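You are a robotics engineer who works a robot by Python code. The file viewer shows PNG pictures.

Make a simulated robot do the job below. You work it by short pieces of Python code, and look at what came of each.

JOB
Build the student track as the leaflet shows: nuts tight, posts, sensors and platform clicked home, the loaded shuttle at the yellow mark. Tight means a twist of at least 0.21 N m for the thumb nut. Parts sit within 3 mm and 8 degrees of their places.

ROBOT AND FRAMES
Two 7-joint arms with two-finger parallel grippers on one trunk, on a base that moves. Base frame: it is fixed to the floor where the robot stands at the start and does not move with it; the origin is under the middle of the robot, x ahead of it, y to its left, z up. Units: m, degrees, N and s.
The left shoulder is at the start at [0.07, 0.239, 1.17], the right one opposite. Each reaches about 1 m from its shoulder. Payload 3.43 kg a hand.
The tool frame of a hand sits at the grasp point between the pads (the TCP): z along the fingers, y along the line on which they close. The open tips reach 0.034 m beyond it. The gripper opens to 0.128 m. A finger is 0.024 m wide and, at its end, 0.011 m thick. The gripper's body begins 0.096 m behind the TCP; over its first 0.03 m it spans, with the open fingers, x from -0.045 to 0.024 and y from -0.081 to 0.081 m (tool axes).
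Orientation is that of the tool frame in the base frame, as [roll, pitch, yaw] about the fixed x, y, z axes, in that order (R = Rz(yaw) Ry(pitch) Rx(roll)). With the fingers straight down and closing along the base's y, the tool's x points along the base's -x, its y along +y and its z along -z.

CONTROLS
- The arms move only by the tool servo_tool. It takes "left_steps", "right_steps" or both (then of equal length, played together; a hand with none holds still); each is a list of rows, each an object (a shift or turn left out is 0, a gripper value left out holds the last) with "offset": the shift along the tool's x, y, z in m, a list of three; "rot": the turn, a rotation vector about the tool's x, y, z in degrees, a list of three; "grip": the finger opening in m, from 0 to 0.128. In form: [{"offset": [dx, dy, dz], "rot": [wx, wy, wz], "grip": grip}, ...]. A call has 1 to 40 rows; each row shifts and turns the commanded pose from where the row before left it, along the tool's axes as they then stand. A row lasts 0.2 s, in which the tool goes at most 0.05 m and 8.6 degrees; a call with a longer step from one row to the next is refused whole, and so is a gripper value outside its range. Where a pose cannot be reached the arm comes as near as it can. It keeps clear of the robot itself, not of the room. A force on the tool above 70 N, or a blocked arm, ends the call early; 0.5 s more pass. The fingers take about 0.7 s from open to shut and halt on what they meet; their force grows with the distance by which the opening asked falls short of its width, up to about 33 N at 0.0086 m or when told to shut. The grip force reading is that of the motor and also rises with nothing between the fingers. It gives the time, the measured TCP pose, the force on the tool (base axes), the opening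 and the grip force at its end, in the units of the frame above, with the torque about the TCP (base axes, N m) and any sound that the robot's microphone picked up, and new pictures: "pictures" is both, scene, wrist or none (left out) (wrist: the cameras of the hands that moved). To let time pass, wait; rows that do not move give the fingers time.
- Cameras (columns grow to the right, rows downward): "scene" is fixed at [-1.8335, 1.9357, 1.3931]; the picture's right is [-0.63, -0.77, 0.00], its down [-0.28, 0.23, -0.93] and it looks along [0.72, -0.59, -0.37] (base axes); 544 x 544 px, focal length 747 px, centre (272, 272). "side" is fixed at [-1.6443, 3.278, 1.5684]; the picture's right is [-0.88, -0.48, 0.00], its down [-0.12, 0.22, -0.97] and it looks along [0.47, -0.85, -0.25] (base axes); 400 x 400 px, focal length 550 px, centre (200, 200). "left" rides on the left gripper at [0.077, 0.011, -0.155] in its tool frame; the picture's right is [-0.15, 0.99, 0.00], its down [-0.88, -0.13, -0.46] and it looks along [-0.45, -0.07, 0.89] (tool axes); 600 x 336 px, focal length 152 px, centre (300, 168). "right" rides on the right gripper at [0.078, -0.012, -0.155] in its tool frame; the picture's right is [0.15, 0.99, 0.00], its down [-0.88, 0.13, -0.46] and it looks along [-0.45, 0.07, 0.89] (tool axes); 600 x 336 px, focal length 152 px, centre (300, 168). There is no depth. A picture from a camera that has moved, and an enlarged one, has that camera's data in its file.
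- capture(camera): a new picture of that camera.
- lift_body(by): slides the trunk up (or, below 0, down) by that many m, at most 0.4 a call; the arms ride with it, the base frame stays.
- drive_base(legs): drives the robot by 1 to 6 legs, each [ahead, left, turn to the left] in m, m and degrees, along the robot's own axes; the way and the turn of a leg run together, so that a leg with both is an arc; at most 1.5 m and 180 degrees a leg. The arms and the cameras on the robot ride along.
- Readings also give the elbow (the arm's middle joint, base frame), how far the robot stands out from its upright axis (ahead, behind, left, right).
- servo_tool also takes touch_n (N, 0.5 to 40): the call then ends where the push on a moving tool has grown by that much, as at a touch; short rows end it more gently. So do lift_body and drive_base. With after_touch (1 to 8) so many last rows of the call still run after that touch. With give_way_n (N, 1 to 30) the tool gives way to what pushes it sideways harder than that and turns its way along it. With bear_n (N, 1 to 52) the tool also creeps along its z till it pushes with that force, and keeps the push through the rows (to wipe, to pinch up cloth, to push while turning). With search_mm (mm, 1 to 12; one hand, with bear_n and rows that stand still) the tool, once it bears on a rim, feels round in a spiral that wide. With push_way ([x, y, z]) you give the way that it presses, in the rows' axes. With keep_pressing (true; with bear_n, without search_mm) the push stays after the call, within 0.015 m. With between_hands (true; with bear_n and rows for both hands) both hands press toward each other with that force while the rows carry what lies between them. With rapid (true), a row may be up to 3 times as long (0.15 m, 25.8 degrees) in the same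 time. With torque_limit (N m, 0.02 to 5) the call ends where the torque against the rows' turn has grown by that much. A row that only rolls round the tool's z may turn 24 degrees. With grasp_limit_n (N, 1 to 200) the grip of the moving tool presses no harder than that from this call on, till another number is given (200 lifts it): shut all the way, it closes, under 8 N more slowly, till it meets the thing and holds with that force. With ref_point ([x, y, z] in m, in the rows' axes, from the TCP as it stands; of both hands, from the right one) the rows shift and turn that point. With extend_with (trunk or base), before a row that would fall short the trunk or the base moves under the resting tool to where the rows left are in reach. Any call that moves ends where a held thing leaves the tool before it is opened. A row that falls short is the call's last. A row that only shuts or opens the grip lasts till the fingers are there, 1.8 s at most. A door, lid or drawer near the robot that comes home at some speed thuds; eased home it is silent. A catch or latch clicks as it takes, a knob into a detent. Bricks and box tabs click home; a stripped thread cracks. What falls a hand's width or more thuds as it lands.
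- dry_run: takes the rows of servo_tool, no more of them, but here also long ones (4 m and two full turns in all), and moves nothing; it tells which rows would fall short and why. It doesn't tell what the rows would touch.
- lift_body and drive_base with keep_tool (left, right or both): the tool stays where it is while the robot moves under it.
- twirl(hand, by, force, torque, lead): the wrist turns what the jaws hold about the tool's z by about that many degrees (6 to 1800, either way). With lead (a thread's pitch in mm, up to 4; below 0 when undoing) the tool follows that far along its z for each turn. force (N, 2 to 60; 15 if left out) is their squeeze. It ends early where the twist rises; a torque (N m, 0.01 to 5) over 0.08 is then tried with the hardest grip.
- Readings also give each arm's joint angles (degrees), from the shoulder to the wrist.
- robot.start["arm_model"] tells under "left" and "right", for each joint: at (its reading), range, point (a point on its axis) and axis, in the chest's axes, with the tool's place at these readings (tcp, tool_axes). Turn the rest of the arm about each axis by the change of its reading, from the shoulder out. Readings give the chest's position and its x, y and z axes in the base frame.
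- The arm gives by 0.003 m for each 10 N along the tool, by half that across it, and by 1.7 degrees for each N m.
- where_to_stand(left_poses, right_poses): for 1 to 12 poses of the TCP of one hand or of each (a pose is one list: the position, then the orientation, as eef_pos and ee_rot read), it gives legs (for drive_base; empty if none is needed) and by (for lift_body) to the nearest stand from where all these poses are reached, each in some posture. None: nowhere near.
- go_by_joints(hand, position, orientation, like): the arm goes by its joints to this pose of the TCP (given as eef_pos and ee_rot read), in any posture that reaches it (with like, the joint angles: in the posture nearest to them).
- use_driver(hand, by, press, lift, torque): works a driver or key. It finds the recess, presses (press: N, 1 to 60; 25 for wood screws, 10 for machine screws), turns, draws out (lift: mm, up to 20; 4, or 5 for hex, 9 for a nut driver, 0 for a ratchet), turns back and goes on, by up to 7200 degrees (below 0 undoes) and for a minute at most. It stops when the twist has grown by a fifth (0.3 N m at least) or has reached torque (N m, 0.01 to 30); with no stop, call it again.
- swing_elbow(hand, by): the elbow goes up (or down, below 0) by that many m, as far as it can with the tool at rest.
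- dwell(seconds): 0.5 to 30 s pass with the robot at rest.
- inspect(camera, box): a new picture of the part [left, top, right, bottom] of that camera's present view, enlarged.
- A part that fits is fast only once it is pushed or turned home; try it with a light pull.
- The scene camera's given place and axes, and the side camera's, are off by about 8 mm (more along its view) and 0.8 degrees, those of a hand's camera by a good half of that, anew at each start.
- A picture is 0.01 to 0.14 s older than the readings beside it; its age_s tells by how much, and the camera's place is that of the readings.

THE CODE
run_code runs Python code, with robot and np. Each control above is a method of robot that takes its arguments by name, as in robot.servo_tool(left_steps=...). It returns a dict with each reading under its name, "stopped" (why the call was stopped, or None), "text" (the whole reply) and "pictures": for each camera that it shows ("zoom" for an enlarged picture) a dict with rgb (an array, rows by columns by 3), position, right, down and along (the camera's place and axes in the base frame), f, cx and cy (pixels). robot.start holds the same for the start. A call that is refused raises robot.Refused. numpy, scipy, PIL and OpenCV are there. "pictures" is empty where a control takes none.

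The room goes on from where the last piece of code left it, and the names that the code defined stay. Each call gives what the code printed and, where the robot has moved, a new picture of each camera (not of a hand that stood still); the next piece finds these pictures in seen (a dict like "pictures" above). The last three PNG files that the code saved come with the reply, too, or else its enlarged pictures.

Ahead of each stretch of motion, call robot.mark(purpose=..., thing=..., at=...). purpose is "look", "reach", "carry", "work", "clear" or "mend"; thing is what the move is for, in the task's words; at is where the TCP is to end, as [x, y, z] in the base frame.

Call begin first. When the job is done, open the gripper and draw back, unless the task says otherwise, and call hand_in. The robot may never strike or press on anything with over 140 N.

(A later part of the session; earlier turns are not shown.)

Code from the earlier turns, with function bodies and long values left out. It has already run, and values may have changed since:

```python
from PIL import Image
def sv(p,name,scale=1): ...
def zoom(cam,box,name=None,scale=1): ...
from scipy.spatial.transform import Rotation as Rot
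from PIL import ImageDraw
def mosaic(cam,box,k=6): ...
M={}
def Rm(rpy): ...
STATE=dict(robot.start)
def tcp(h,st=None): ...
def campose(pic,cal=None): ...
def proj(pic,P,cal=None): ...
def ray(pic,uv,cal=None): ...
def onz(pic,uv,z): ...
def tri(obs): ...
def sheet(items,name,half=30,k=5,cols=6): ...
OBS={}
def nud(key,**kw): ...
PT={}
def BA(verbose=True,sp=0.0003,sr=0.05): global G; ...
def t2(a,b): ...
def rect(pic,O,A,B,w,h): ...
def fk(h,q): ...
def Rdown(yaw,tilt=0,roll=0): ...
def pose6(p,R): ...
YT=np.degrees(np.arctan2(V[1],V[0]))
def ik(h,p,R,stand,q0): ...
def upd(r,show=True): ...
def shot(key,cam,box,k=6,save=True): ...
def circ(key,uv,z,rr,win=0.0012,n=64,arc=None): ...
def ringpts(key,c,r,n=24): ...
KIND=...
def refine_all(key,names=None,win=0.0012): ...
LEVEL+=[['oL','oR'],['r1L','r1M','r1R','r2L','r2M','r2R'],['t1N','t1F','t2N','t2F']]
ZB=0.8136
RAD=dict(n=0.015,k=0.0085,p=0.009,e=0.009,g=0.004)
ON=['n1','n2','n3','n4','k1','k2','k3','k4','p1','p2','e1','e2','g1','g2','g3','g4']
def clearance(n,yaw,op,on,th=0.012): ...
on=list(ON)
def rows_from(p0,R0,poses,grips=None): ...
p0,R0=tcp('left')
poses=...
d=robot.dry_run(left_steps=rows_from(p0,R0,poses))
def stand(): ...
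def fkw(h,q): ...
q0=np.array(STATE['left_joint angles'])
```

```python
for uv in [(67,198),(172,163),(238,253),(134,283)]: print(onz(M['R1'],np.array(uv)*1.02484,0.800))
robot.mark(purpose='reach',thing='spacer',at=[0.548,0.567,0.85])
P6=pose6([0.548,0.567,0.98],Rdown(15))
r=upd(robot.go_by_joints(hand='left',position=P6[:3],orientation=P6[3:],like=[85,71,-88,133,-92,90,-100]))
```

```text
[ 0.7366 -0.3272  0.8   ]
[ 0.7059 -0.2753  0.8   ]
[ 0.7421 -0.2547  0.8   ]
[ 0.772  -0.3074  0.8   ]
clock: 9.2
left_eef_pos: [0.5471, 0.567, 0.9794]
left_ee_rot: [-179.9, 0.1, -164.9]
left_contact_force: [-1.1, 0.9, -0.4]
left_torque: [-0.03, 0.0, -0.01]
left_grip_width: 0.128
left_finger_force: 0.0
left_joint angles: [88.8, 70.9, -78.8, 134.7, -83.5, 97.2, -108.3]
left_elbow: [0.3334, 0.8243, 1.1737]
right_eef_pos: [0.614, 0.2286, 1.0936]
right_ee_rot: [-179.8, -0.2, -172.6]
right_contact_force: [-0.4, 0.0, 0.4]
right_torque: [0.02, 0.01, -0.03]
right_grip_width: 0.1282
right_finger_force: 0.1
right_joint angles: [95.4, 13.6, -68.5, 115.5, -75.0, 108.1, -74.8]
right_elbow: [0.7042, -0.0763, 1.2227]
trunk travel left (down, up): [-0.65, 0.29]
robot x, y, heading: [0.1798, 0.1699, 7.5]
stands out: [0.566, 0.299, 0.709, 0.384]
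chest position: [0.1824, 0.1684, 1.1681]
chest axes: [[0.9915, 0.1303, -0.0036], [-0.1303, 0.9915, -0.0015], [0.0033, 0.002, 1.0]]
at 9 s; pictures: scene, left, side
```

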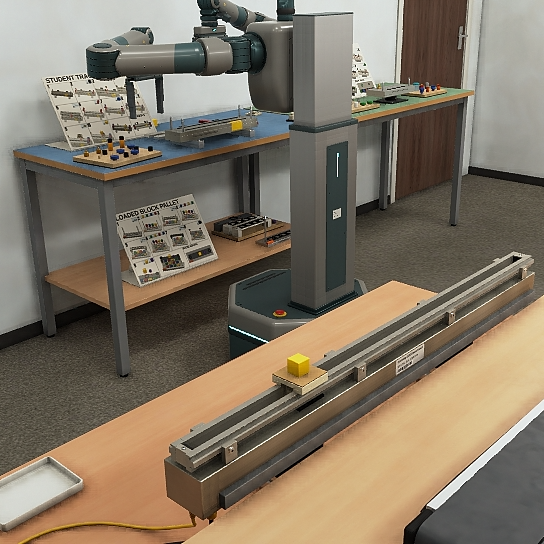

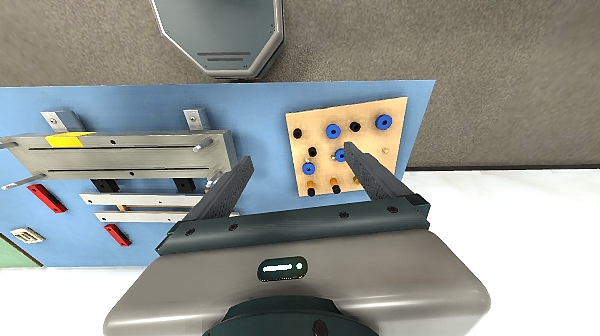

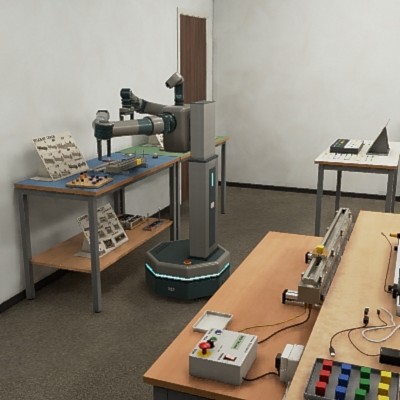

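```python
KIND['s']=(0.91,(0.0027,0.0033)); KIND['h']=(0.8605,(0.0038,0.0046)); KIND['o']=(0.8546,(0.0038,0.0046))
def auto(key,names,win=0.0016,show=True):
    OBS.setdefault(key,{}); H,W=M[key]['rgb'].shape[:2]; ok=[]
    for n in names:
        uv=proj(M[key],PT[n])
        if 15<uv[0]<W-15 and 15<uv[1]<H-15: OBS[key][n]=tuple(uv); ok.append(n)
    pre={n:OBS[key][n] for n in ok}
    it=refine_all(key,ok,win)
    for n in ok: print(n,np.round((onz(M[key],OBS[key][n],PT[n][2])-PT[n])[:2]*1000,2),end='; ')
    print()
    if show: sheet(it,key+'s.png',half=30,k=3,cols=8)
shot('L2','left',[0,105,400,240])
auto('L2',['sNL','sFL','sFR','hN','hF','oL','oR','n1','n2','n4','k1','k2','k3','r1R','r1M','r2R','r2M','t1N','t1F','t2N','t2F'])
```

```text
sNL [ 0.65 -1.02]; sFL [ 0.94 -1.16]; sFR [ 0.26 -1.6 ]; hN [ 0.37 -1.06]; hF [ 0.49 -1.23]; oL [ 0.87 -1.06]; oR [ 0.54 -1.28]; n1 [ 1.01 -0.09]; n2 [ 1.02 -0.37]; n4 [ 1.17 -0.48]; k1 [ 1.02 -0.19]; k2 [ 0.93 -0.47]; k3 [ 1.08 -0.41]; r1R [ 0.28 -1.25]; r1M [ 0.8  -1.35]; r2R [ 0.45 -1.29]; r2M [ 1.11 -1.48]; t1N [-0.21 -0.83]; t1F [ 0.01 -1.09]; t2N [ 0.31 -1.4 ];
at 9 s; pictures: L2s.png
```

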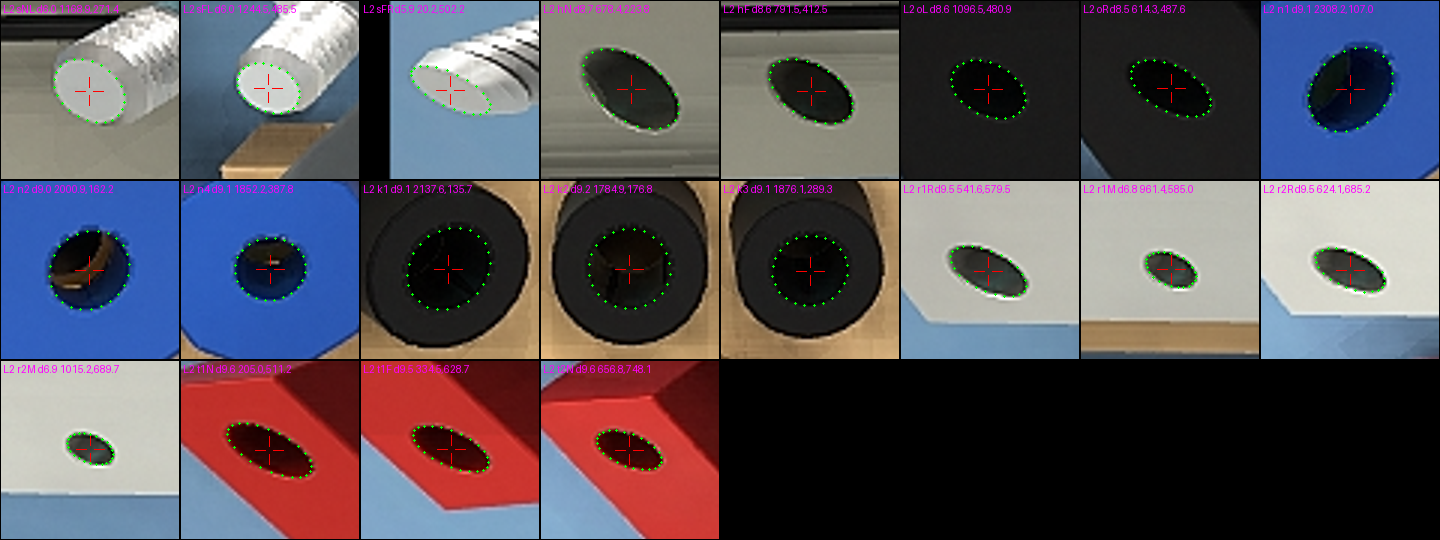

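```python
BA()
for n in ['sNL','sFL','sNR','sFR','hN','k1','k2','k3','k4','tNL','bNL']: print(n,PT[n])
from scipy.spatial.transform import Slerp
def curve(pts,blend):
    pts=[np.array(p,float) for p in pts]; out=[pts[0]]
    for i in range(1,len(pts)-1):
        a,b,c=pts[i-1:i+2]; la,lc=np.linalg.norm(b-a),np.linalg.norm(c-b)
        bl=blend[i-1] if hasattr(blend,'__len__') else blend
        da=min(bl,la*(0.5 if i>1 else 0.9));dc=min(bl,lc*(0.5 if i<len(pts)-2 else 0.9))
        A=b+(a-b)*da/max(la,1e-9);C=b+(c-b)*dc/max(lc,1e-9)
        for t in np.linspace(0,1,15): out.append((1-t)**2*A+2*t*(1-t)*b+t*t*C)
    out.append(pts[-1]); out=np.array(out); s=np.r_[0,np.cumsum(np.linalg.norm(np.diff(out,axis=0),axis=1))]
    return out,s
def plan(p0,R0,pts,R1,vmax=0.046,blend=0.04,rspan=(0,1),acc=0.016,v0=0.01,v1=0.005,n=None,rv=None):
    c,s=curve([p0]+list(pts),blend); L=max(s[-1],1e-6)
    rv=Rot.from_matrix(R1@R0.T).as_rotvec() if rv is None else np.array(rv); ang=np.degrees(np.linalg.norm(rv))
    g=np.linspace(0,L,600); a,b=rspan[0]*L,rspan[1]*L
    w=np.clip((g-a)/(b-a),0,1); e=0.15
    dw=np.clip(np.minimum(w,1-w)/e,0,1); fr=np.r_[0,np.cumsum((dw[1:]+dw[:-1])/2)]; fr/=fr[-1]
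    rate=np.gradient(fr,g)*ang
    v=np.minimum.reduce([np.full_like(g,vmax),np.sqrt(v0**2+2*acc*g),np.sqrt(v1**2+2*acc*0.7*(L-g)),8.0/np.maximum(rate,1e-6)])
    t=np.r_[0,np.cumsum(np.diff(g)/((v[1:]+v[:-1])/2))]
    N=max(int(np.ceil(t[-1])),n or 1); gs=np.interp(np.arange(1,N+1)/N*t[-1],t,g)
    return [(np.array([np.interp(x,s,c[:,k]) for k in range(3)]),Rot.from_rotvec(rv*np.interp(x,g,fr)).as_matrix()@R0) for x in gs]
def yawof(R): return np.degrees(np.arctan2(-R[1,0],-R[0,0]))
def brief(h):
    p,R=tcp(h); print(f"t{STATE['clock']} {h} p{p} yaw {yawof(R):.2f} z{R[:,2]} F{STATE[h+'_contact_force']} T{STATE[h+'_torque']} w{STATE[h+'_grip_width']} f{STATE[h+'_finger_force']} q{STATE[h+'_joint angles']}")
KNOWN={'clock','trunk travel left (down, up)','robot x, y, heading','stands out','chest position','chest axes'}
def extra(r):
    for l in r['text'].split('\n'):
        k=l.split(':')[0]
        if k in KNOWN or any(k==h+'_'+x for h in('left','right') for x in('eef_pos','ee_rot','contact_force','torque','grip_width','finger_force','joint angles','elbow')): continue
        print('  >',l)
    if r.get('stopped'): print('  STOPPED',r['stopped'])
def servo(L=None,Rr=None,**kw):
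    a={}
    if L is not None: a['left_steps']=L
    if Rr is not None: a['right_steps']=Rr
    r=upd(robot.servo_tool(**a,**kw),False)
    if L is not None: brief('left')
    if Rr is not None: brief('right')
    extra(r); return r
```

```text
sc0 rms 0.43 []
L0 rms 0.33 []
R0 rms 0.34 []
sd0 rms 0.44 []
L1 rms 0.29 []
R1 rms 0.27 []
L2 rms 0.13 []
L0 fing [[-1.3, 0.3], [-1.2, -0.3], [-0.3, 0.0], [-0.1, 1.2]]
R0 fing [[0.5, -0.4], [-0.4, -1.2], [-0.6, 0.2], [-0.9, 0.2]]
L0 screw [[-1.1, -0.5], [0.2, -0.0], [1.8, -0.9], [1.6, -1.3]]
R0 screw [[2.2, 0.3], [1.5, 0.8], [-0.1, 0.3], [-0.6, 1.4]]
scene [ -3.7331   1.8197 -10.2075] [ 0.0812 -0.2059  0.8106]
side [-1.5285  1.447  -2.382 ] [-0.305  -0.0586 -0.096 ]
left [ 2.8378 -1.8531 -5.1027] [-0.2011  0.2647 -0.0207]
right [-2.4174  0.5332 -3.821 ] [ 0.1331 -0.0356  0.118 ]
G [ 0.0115 -0.0002  0.0341  0.022  -0.1019  0.0292  0.0531]
L0 adj [ 0.35  0.12 -0.27] [ 0.013 -0.021  0.004]
R0 adj [ 0.2   0.11 -0.21] [-0.007 -0.085 -0.029]
L1 adj [ 0.23 -0.21  0.34] [ 0.089  0.    -0.022]
R1 adj [-0.62 -0.45  0.59] [0.012 0.071 0.056]
L2 adj [-0.3   0.37 -0.31] [-0.023  0.03   0.052]
sNL [0.5712 0.4061 0.91  ]
sFL [0.6386 0.4151 0.9099]
sNR [0.6205 0.0393 0.91  ]
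sFR [0.6878 0.0483 0.9101]
hN [0.5958 0.2227 0.8605]
k1 [0.5206 0.6822 0.8298]
k2 [0.5483 0.5667 0.8298]
k3 [0.5853 0.6039 0.8297]
k4 [0.6108 0.7184 0.8297]
tNL [0.4186 0.8239 0.795 ]
bNL [0.455  0.7705 0.8136]
at 9 s; pictures: none, as the robot has not moved
```

```python
def topview(key,c,z,half=0.04,res=0.0001,yaw=0):
    """plan view; image up = +x' (ahead), right = -y'"""
    n=int(2*half/res); a=np.radians(yaw); ex=np.array([np.cos(a),np.sin(a),0]); ey=np.array([-np.sin(a),np.cos(a),0])
    O=np.array([c[0],c[1],z])+half*ex+half*ey
    return rect(M[key],O,-2*half*ey,-2*half*ex,n,n)
def grid(im,res=0.0001,step=0.005):
    im=Image.fromarray(im); d=ImageDraw.Draw(im); n=im.width; s=step/res
    for i in range(-int(n/2/s),int(n/2/s)+1):
        for j in range(-int(n/2/s),int(n/2/s)+1):
            x,y=n/2+i*s,n/2+j*s; r_=2 if (i==0 or j==0) else 1
            d.ellipse([x-r_,y-r_,x+r_,y+r_],fill=(255,0,0) if i==0 and j==0 else (0,255,0))
    return np.array(im)
c=[0.739,-0.291]
a=np.hstack([grid(topview('R1',c,z,yaw=30.6)) for z in(0.8,0.831)])
b=np.hstack([np.array(Image.fromarray(M['sc0']['rgb'][295:395,1645:1745]).resize((800,800),Image.BICUBIC)),np.array(Image.fromarray(M['L0']['rgb'][750:890,95:235]).resize((800,800),Image.BICUBIC))])
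sv(np.vstack([a,b]),'t1.png')
```

```text
at 9 s; pictures: t1.png
```

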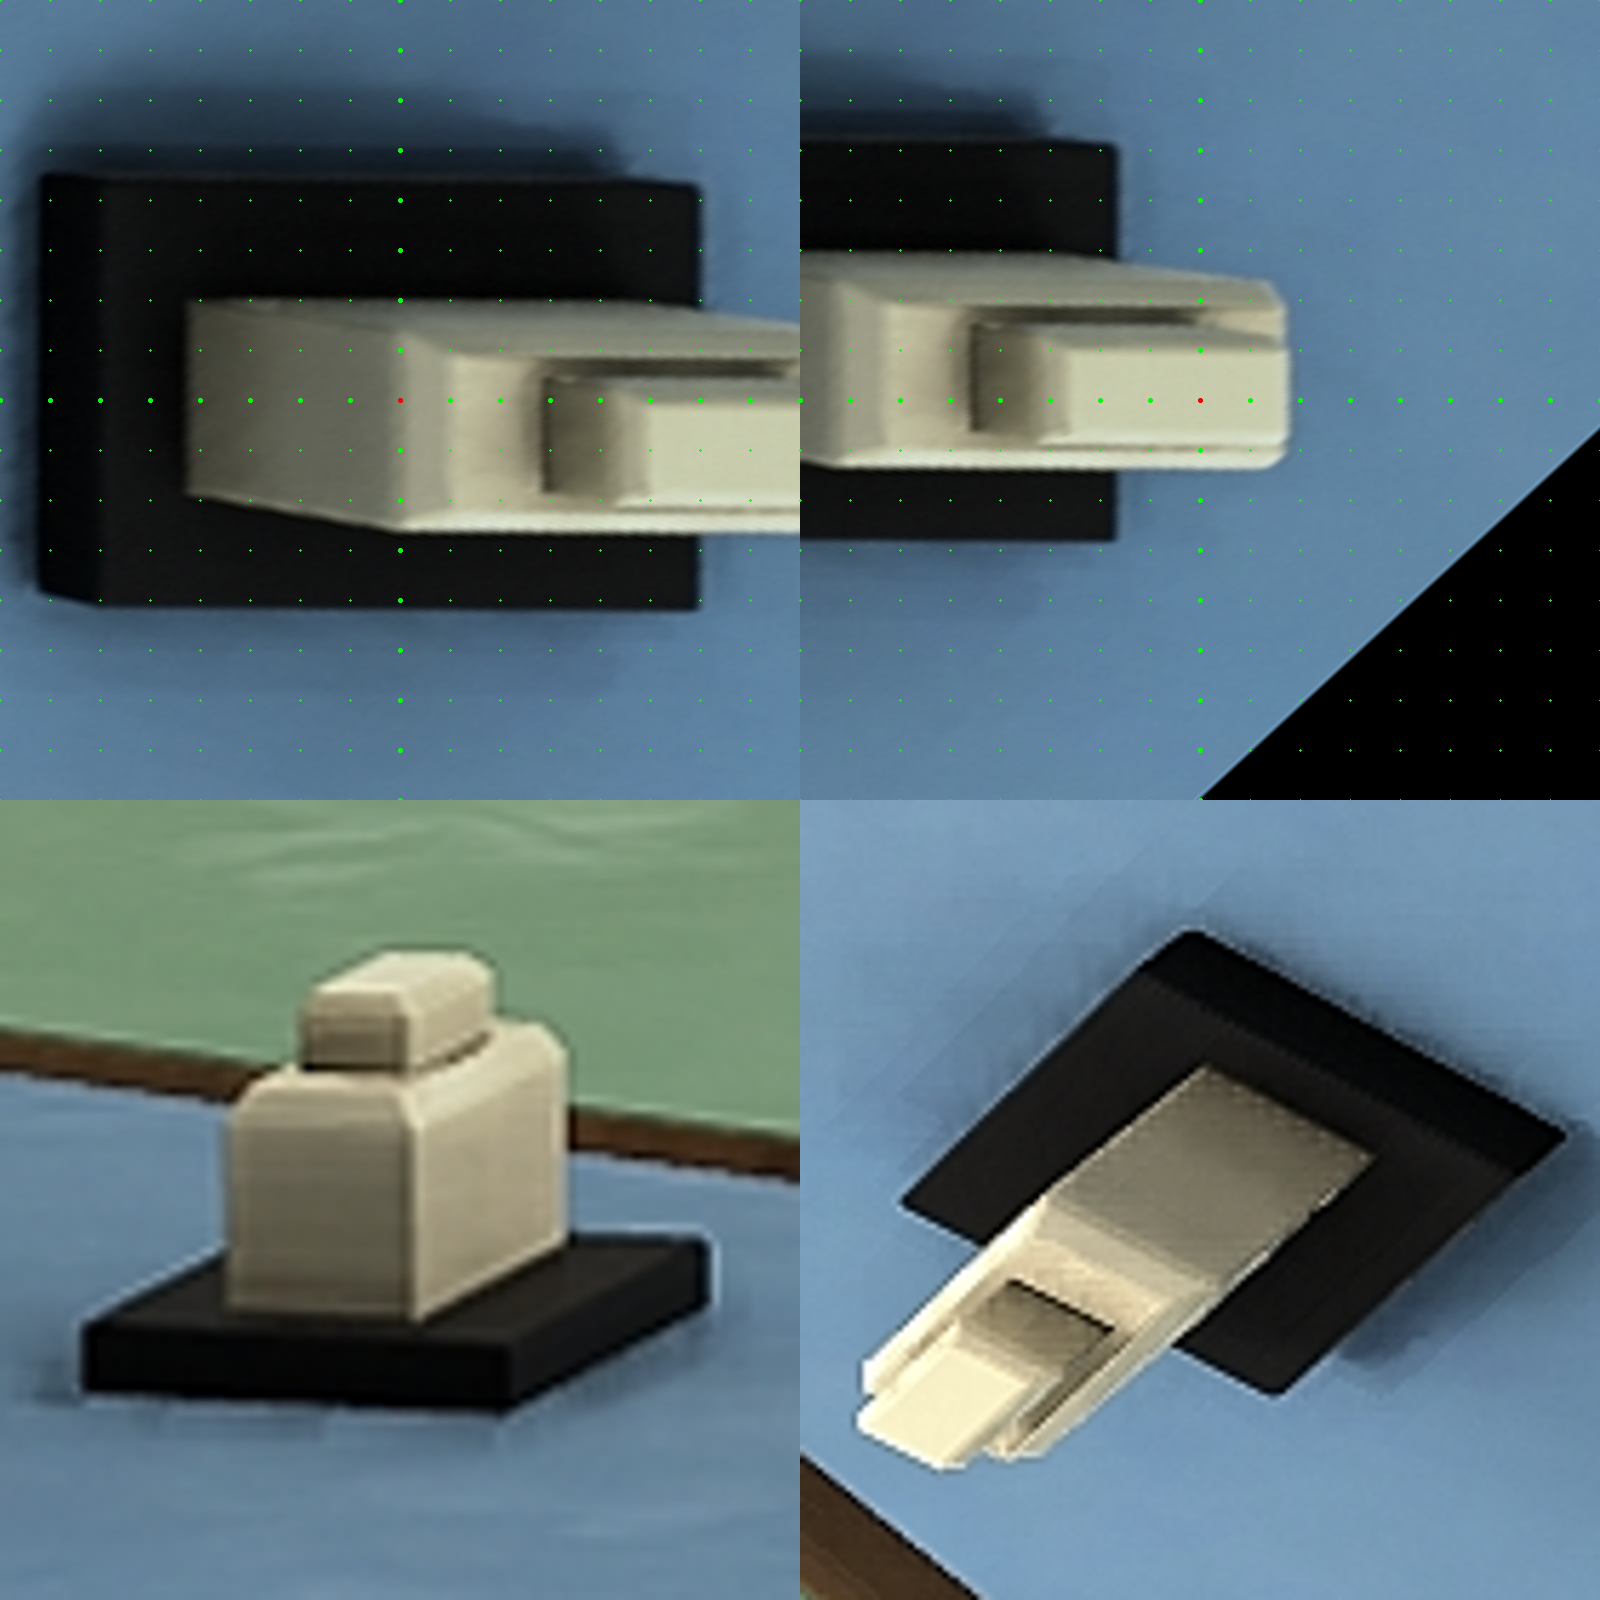

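```python
pr,Rr=tcp('right'); pl,Rl=tcp('left')
SH=np.array([0.739,-0.291,0])
pR=plan(pr,Rr,[SH+[0,0,0.99]],Rdown(-59.7))
g=PT['k2'].copy(); g[2]=ZB+0.003+0.0341
pL=plan(pl,Rl,[g],Rdown(15),n=len(pR))
gl=list(np.maximum(np.linspace(0.128,0.032,6)[1:],0.032))+[0.032]*(len(pL)-5)
gr=list(np.linspace(0.128,0.045,len(pR)))
print(len(pR),len(pL),g)
robot.mark(purpose='reach',thing='spacer',at=list(g))
r=servo(rows_from(pl,Rl,pL,gl),rows_from(pr,Rr,pR,gr))
print(tcp('left')[0]-g, tcp('right')[0]-pR[-1][0])
```

```text
15 15 [0.5483 0.5667 0.8507]
t13.6 left p[0.5489 0.5644 0.8658] yaw 15.20 z[ 0.0032  0.028  -0.9996] F[-3.3, -4.2, 37.2] T[0.83, 0.1, 0.11] w0.0317 f0.2 q[74.8, 69.9, -86.0, 133.7, -101.9, 87.2, -108.3]
t13.6 right p[ 0.7399 -0.2914  0.9909] yaw -59.60 z[ 0.0066  0.0059 -1.    ] F[1.0, 0.5, -1.1] T[-0.02, -0.01, 0.02] w0.0449 f0.1 q[87.6, 78.3, -78.8, 106.3, -88.1, 98.3, -84.8]
  > left joints allow a turn about the tool's z of: [60.0, -280.0]
  > right joints allow a turn about the tool's z of: [250.0, -80.0]
[ 0.0006 -0.0023  0.0151] [ 0.0009 -0.0004  0.0009]
at 14 s; pictures: scene, right, left, side
```

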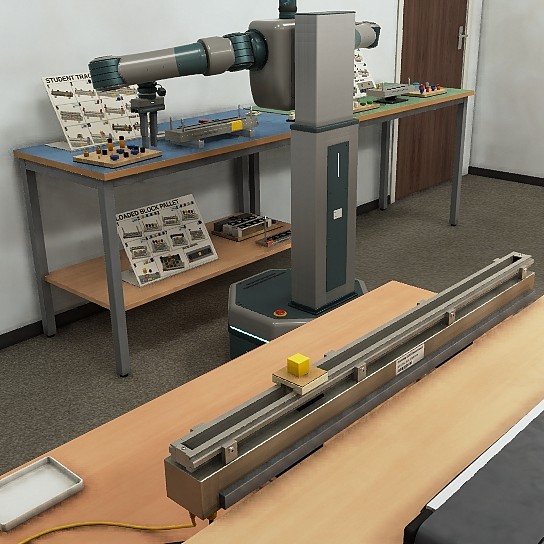

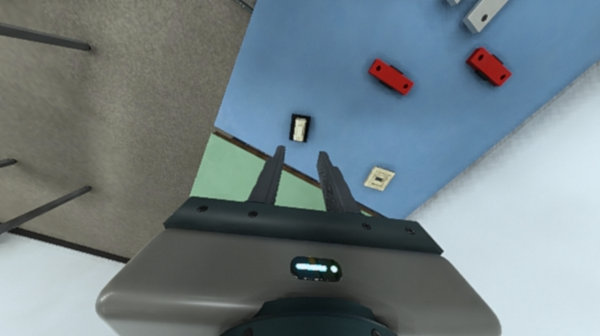

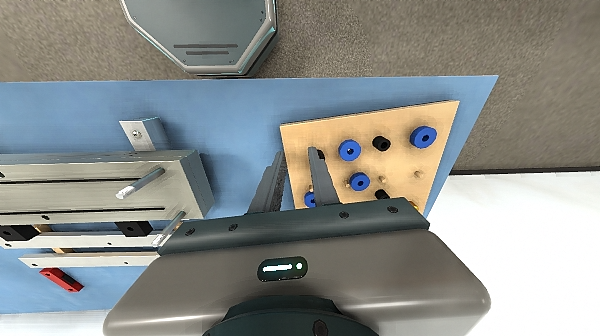

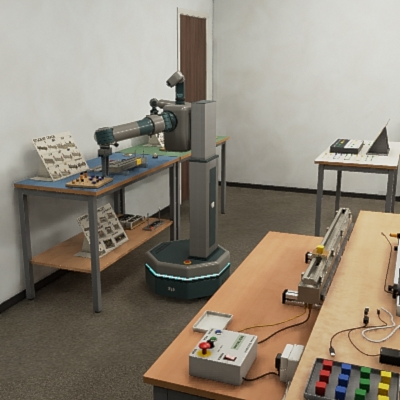

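```python
print(r['text'])
shot('L3','left',[110,90,470,230])
shot('sc3','scene',[100,90,190,180]); shot('sd3','side',[70,130,140,200])
for n in ['k1','k2','n2','sNL','bNR']: print(n,proj(M['L3'],PT[n]))
sv(np.hstack([M['sc3']['rgb'],np.array(Image.fromarray(M['sd3']['rgb']).resize((540,540)))]),'t1.png',1.7)
```

```text
clock: 13.6
left_eef_pos: [0.5489, 0.5644, 0.8658]
left_ee_rot: [178.5, 0.6, -164.8]
left_contact_force: [-3.3, -4.2, 37.2]
left_torque: [0.83, 0.1, 0.11]
left_grip_width: 0.0317
left_finger_force: 0.2
left_joint angles: [74.8, 69.9, -86.0, 133.7, -101.9, 87.2, -108.3]
left_elbow: [0.3324, 0.8216, 1.1319]
right_eef_pos: [0.7399, -0.2914, 0.9909]
right_ee_rot: [179.5, -0.1, 120.4]
right_contact_force: [1.0, 0.5, -1.1]
right_torque: [-0.02, -0.01, 0.02]
right_grip_width: 0.0449
right_finger_force: 0.1
right_joint angles: [87.6, 78.3, -78.8, 106.3, -88.1, 98.3, -84.8]
right_elbow: [0.4499, -0.4534, 1.1767]
left joints allow a turn about the tool's z of: [60.0, -280.0]
right joints allow a turn about the tool's z of: [250.0, -80.0]
trunk travel left (down, up): [-0.65, 0.29]
robot x, y, heading: [0.1798, 0.1699, 7.5]
stands out: [0.567, 0.299, 0.699, 0.728]
chest position: [0.178, 0.1629, 1.1734]
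chest axes: [[0.9915, 0.1303, 0.0], [-0.1303, 0.9915, 0.0027], [0.0004, -0.0027, 1.0]]
k1 [1640.8281  340.6362]
k2 [1124.6571  401.6401]
n2 [1440.0787  377.9155]
sNL [ 60.1642 647.8895]
bNR [1016.3887  227.5519]
at 14 s; pictures: sc3.png, sd3.png, t1.png
```

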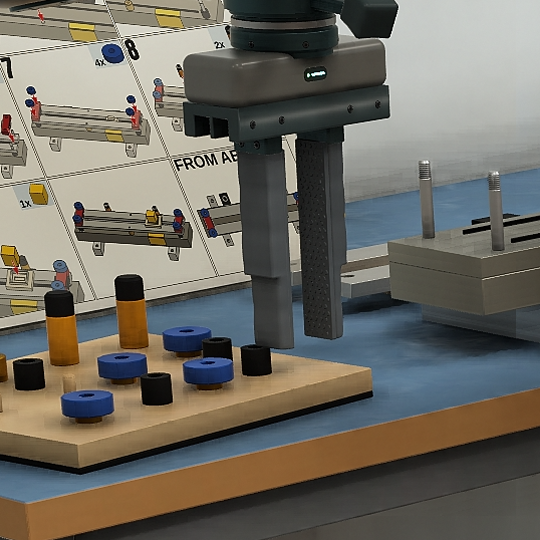

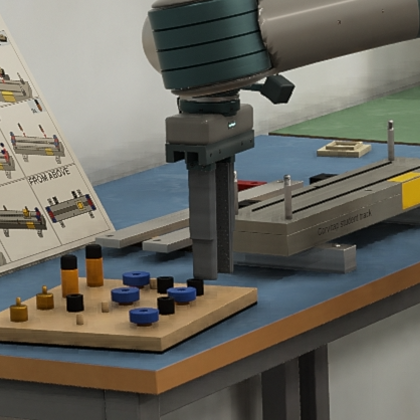

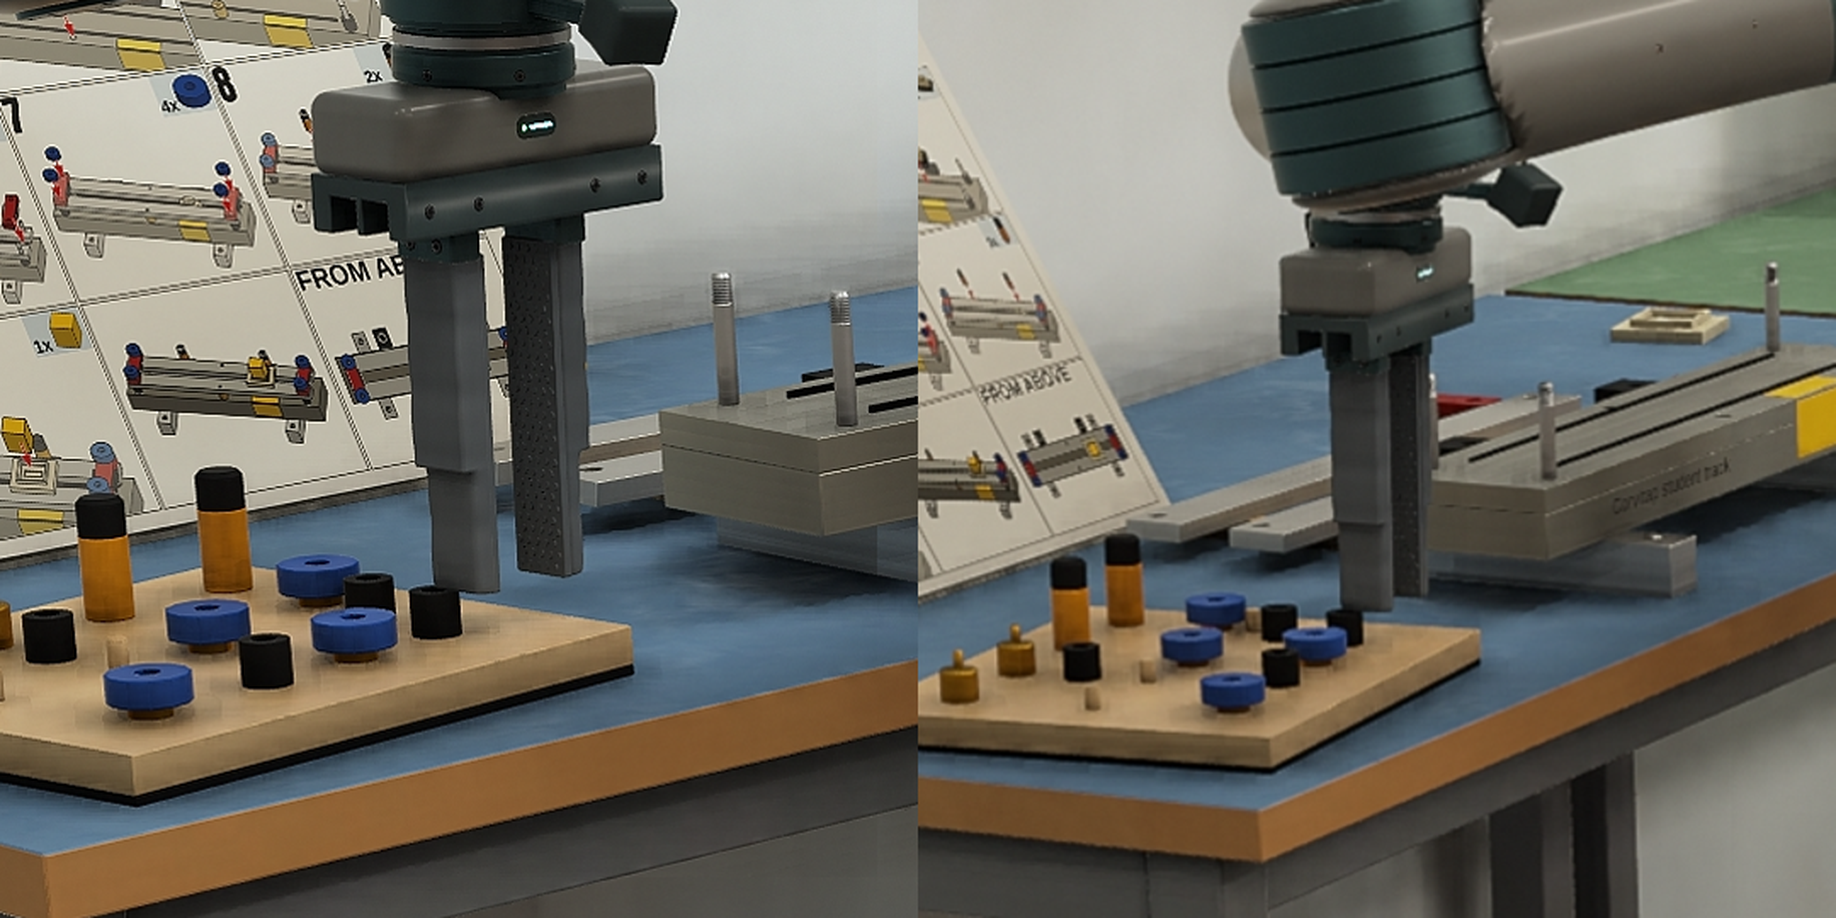

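View /workdir/runs/start0/L3.png

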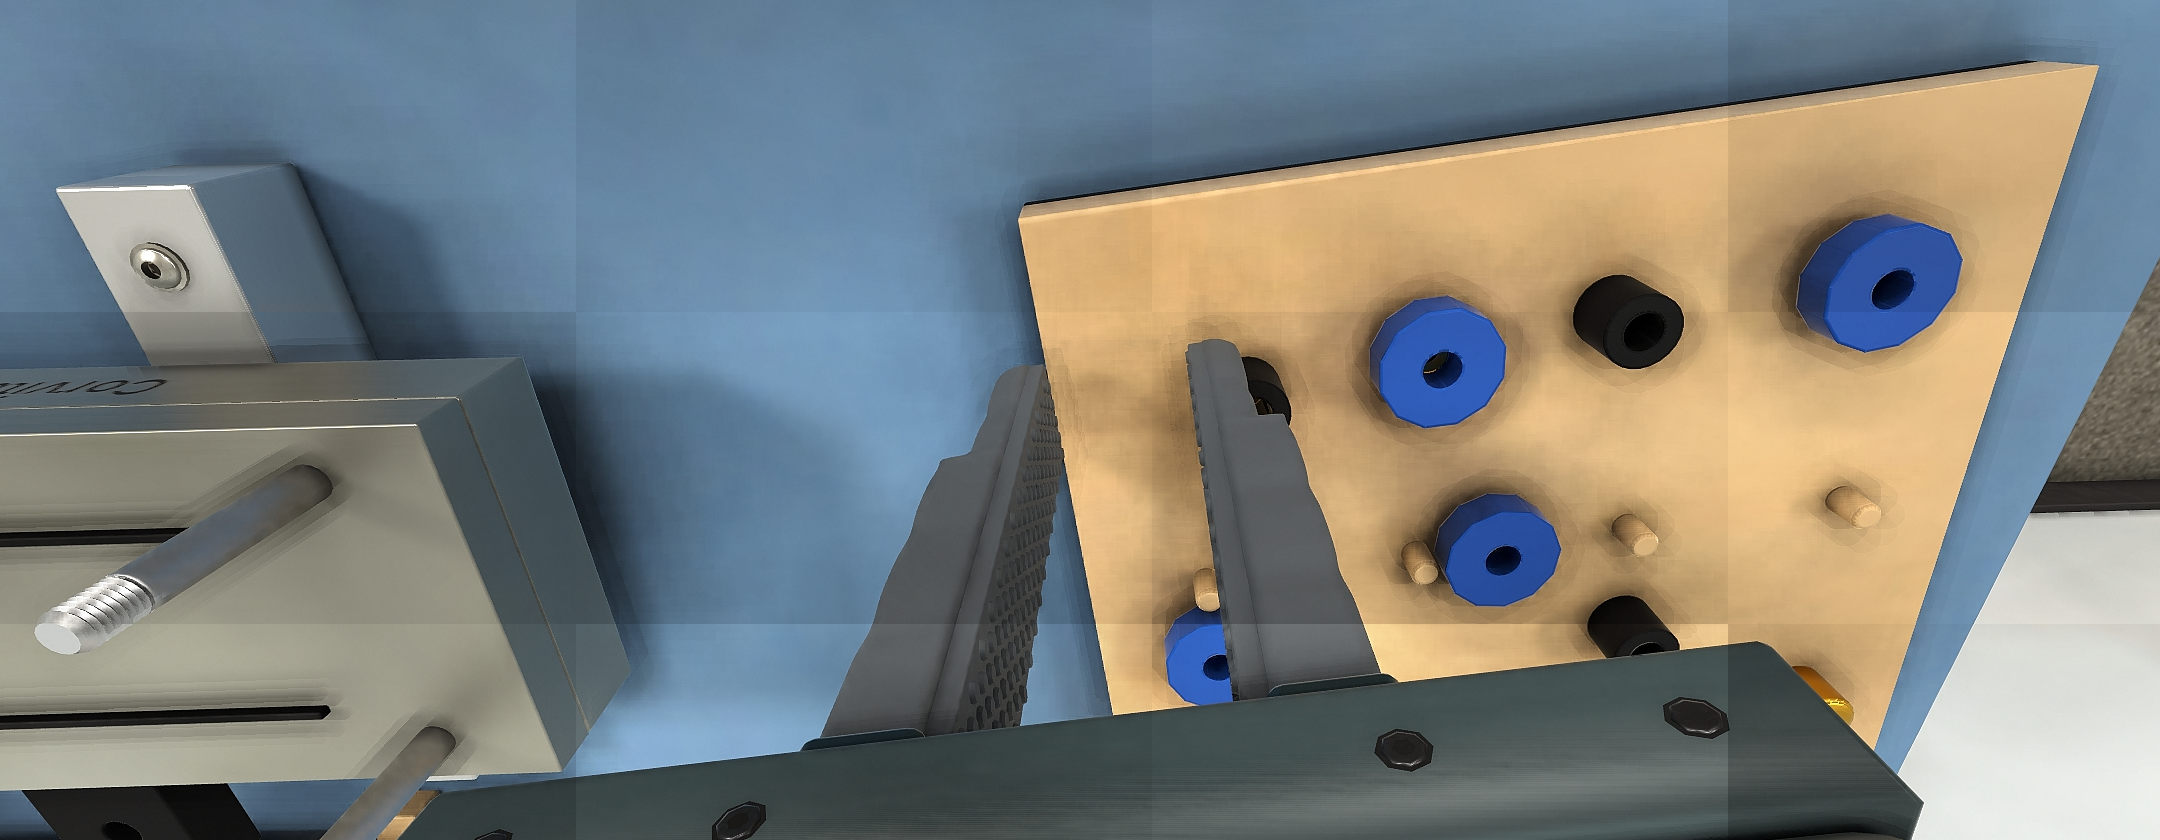

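```python
it=[('sc3',(256,348),'k2'),('sd3',(195,281),'k2'),('L3',(1262,405),'k2')]
sheet(it,'t1.png',half=50,k=6,cols=3)
print(tri([(k,uv) for k,uv,_ in it[:2]]),onz(M['L3'],(1262,405),0.8298),onz(M['sc3'],(256,348),0.8298),PT['k2'])
auto('L3',['sNL','n1','n2','n3','k1'],win=0.004)
rows=rows_from(pl,Rl,pL,gl)
for x in rows: print(np.round(x['offset'],4),np.round(x['rot'],2),x['grip'])
```

```text
[0.5515 0.5963 0.8285] [0.5457 0.5986 0.8298] [0.5477 0.5985 0.8298] [0.5483 0.5667 0.8298]
sNL [-1.76  0.34]; n1 [-1.98 -0.07]; n2 [-1.9  0.1]; n3 [-2.03  0.11]; k1 [-1.96  0.02]; 
[-0.     -0.      0.0045] [-0.  0.  0.] 0.10880000000000001
[-0.     -0.      0.0065] [-0.  0.  0.] 0.0896
[-0.0001 -0.      0.0085] [-0.01  0.01  0.01] 0.07039999999999999
[-0.0001 -0.      0.0105] [-0.01  0.01  0.01] 0.051199999999999996
[-0.0001 -0.      0.0124] [-0.01  0.01  0.01] 0.032
[-0.0001 -0.0001  0.0142] [-0.01  0.01  0.01] 0.032
[-0.0001 -0.0001  0.0136] [-0.01  0.01  0.01] 0.032
[-0.0001 -0.0001  0.0122] [-0.01  0.01  0.01] 0.032
[-0.0001 -0.      0.0108] [-0.01  0.01  0.01] 0.032
[-0.0001 -0.      0.0094] [-0.01  0.01  0.01] 0.032
[-0.0001 -0.      0.008 ] [-0.01  0.01  0.01] 0.032
[-0.0001 -0.      0.0066] [-0.  0.  0.] 0.032
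[-0.     -0.      0.0052] [-0.  0.  0.] 0.032
[-0.     -0.      0.0038] [-0.  0.  0.] 0.032
[-0.     -0.      0.0025] [-0.  0.  0.] 0.032
at 14 s; pictures: t1.png, L3s.png
```

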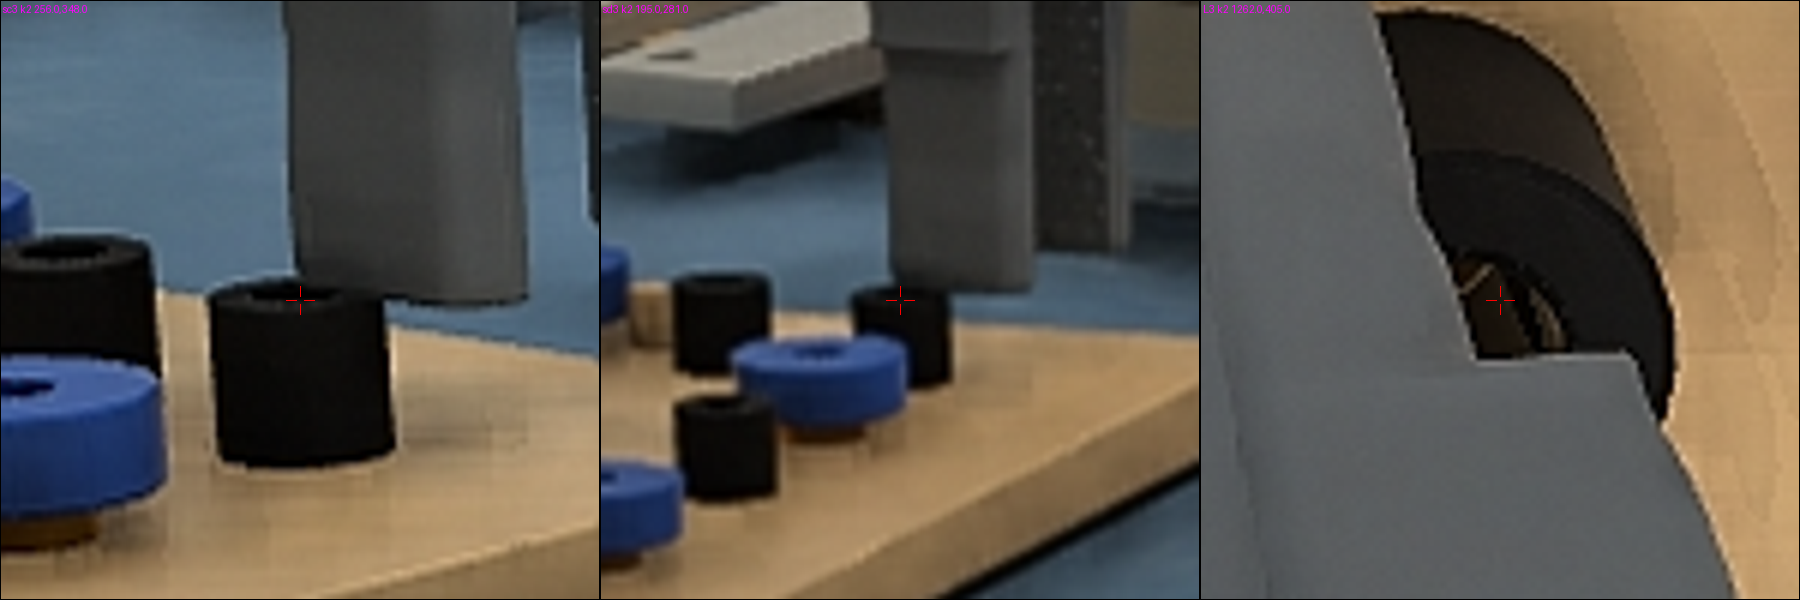

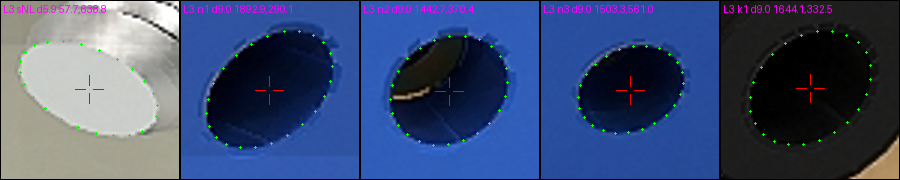

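```python
def moved(n,p):
    for k in OBS: OBS[k].pop(n,None) if False else None
    for k in OBS:
        if n in OBS[k]: OBS[k][n+'_old']=OBS[k].pop(n)
    PT[n+'_old']=PT[n].copy(); PT[n]=np.array(p,float)
    for g_ in LEVEL:
        if n in g_: g_[g_.index(n)]=n+'_old'
moved('k2',[0.5476,0.5986,0.8298])
on=list(ON)
print([(y,round(clearance('k3',y,0.030,on)[0]*1000)) for y in range(-45,30,10)])
CMD={'left':(g.copy(),Rdown(15)),'right':pR[-1]}
def go(h,pts,R1,grip=None,gspan=(0,1),start=None,tail=0,**kw):
    pk={k:kw.pop(k) for k in list(kw) if k in('vmax','blend','rspan','acc','v0','v1','n','rv')}
    p0,R0=start or CMD[h]
    ps=plan(p0,R0,pts,R1,**pk); N=len(ps); gs=[None]*N
    if grip is not None:
        a=int(gspan[0]*(N-1)); b=max(int(gspan[1]*(N-1)),a); w0=STATE[h+'_grip_width']
        m=int(min(b-a+1,max(1,abs(grip-w0)//0.012)))
        for j in range(m): gs[a+int(round(j*(b-a)/max(m,1)))]=w0+(grip-w0)*(j+1)/m
    rows=rows_from(p0,R0,ps,gs)+[{}]*tail
    r=servo(rows,None,**kw) if h=='left' else servo(None,rows,**kw)
    CMD[h]=ps[-1]; p,R=tcp(h)
    print(f'  rows {N} err mm',np.round((p-ps[-1][0])*1000,2),'deg',np.round(np.degrees(Rot.from_matrix(R@ps[-1][1].T).as_rotvec()),2))
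    return r
tg=PT['k3']*[1,1,0]+[0,0,0.878]
robot.mark(purpose='mend',thing='spacer',at=list(tg))
r=go('left',[g+[0,0,0.042],tg+[0,0,0.015],tg],Rdown(-15),blend=0.015,rspan=(0.3,0.95),vmax=0.02)
```

```text
[(-45, 3), (-35, 7), (-25, 9), (-15, 9), (-5, 7), (5, 5), (15, 3), (25, 1)]
t16.0 left p[0.5858 0.6037 0.8793] yaw -14.80 z[-0.0067  0.0018 -1.    ] F[0.1, 0.5, 0.3] T[-0.01, 0.01, 0.01] w0.0315 f0.2 q[76.2, 70.8, -83.4, 124.8, -97.3, 87.5, -148.5]
  > left joints allow a turn about the tool's z of: [20.0, -320.0]
  rows 7 err mm [ 0.49 -0.25  1.3 ] deg [0.1  0.39 0.2 ]
at 16 s; pictures: scene, left, side
```

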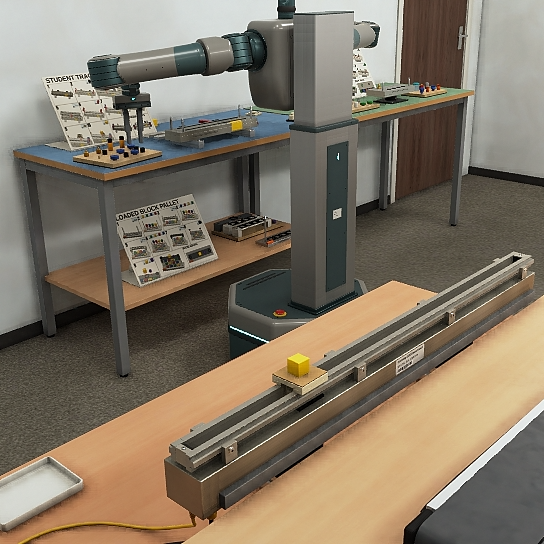

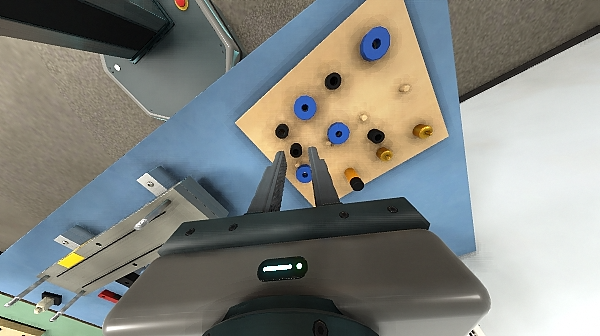

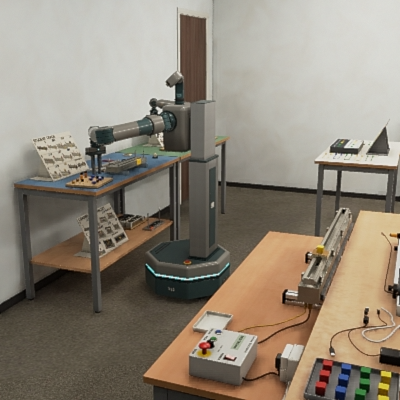

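```python
shot('L4','left',[125,20,445,240])
auto('L4',['sNL','n1','n2','n3','n4','k1','k2','k3','k4'],win=0.003)
```

```text
sNL [-1.25 -0.68]; n1 [-0.28 -1.07]; n2 [-0.54 -0.82]; n3 [-0.67 -1.03]; n4 [-0.88 -0.97]; k1 [-0.38 -0.87]; k2 [ 2.66 -1.69]; k3 [-0.79 -0.83]; k4 [-0.58 -1.23];
at 16 s; pictures: L4.png, L4s.png
```

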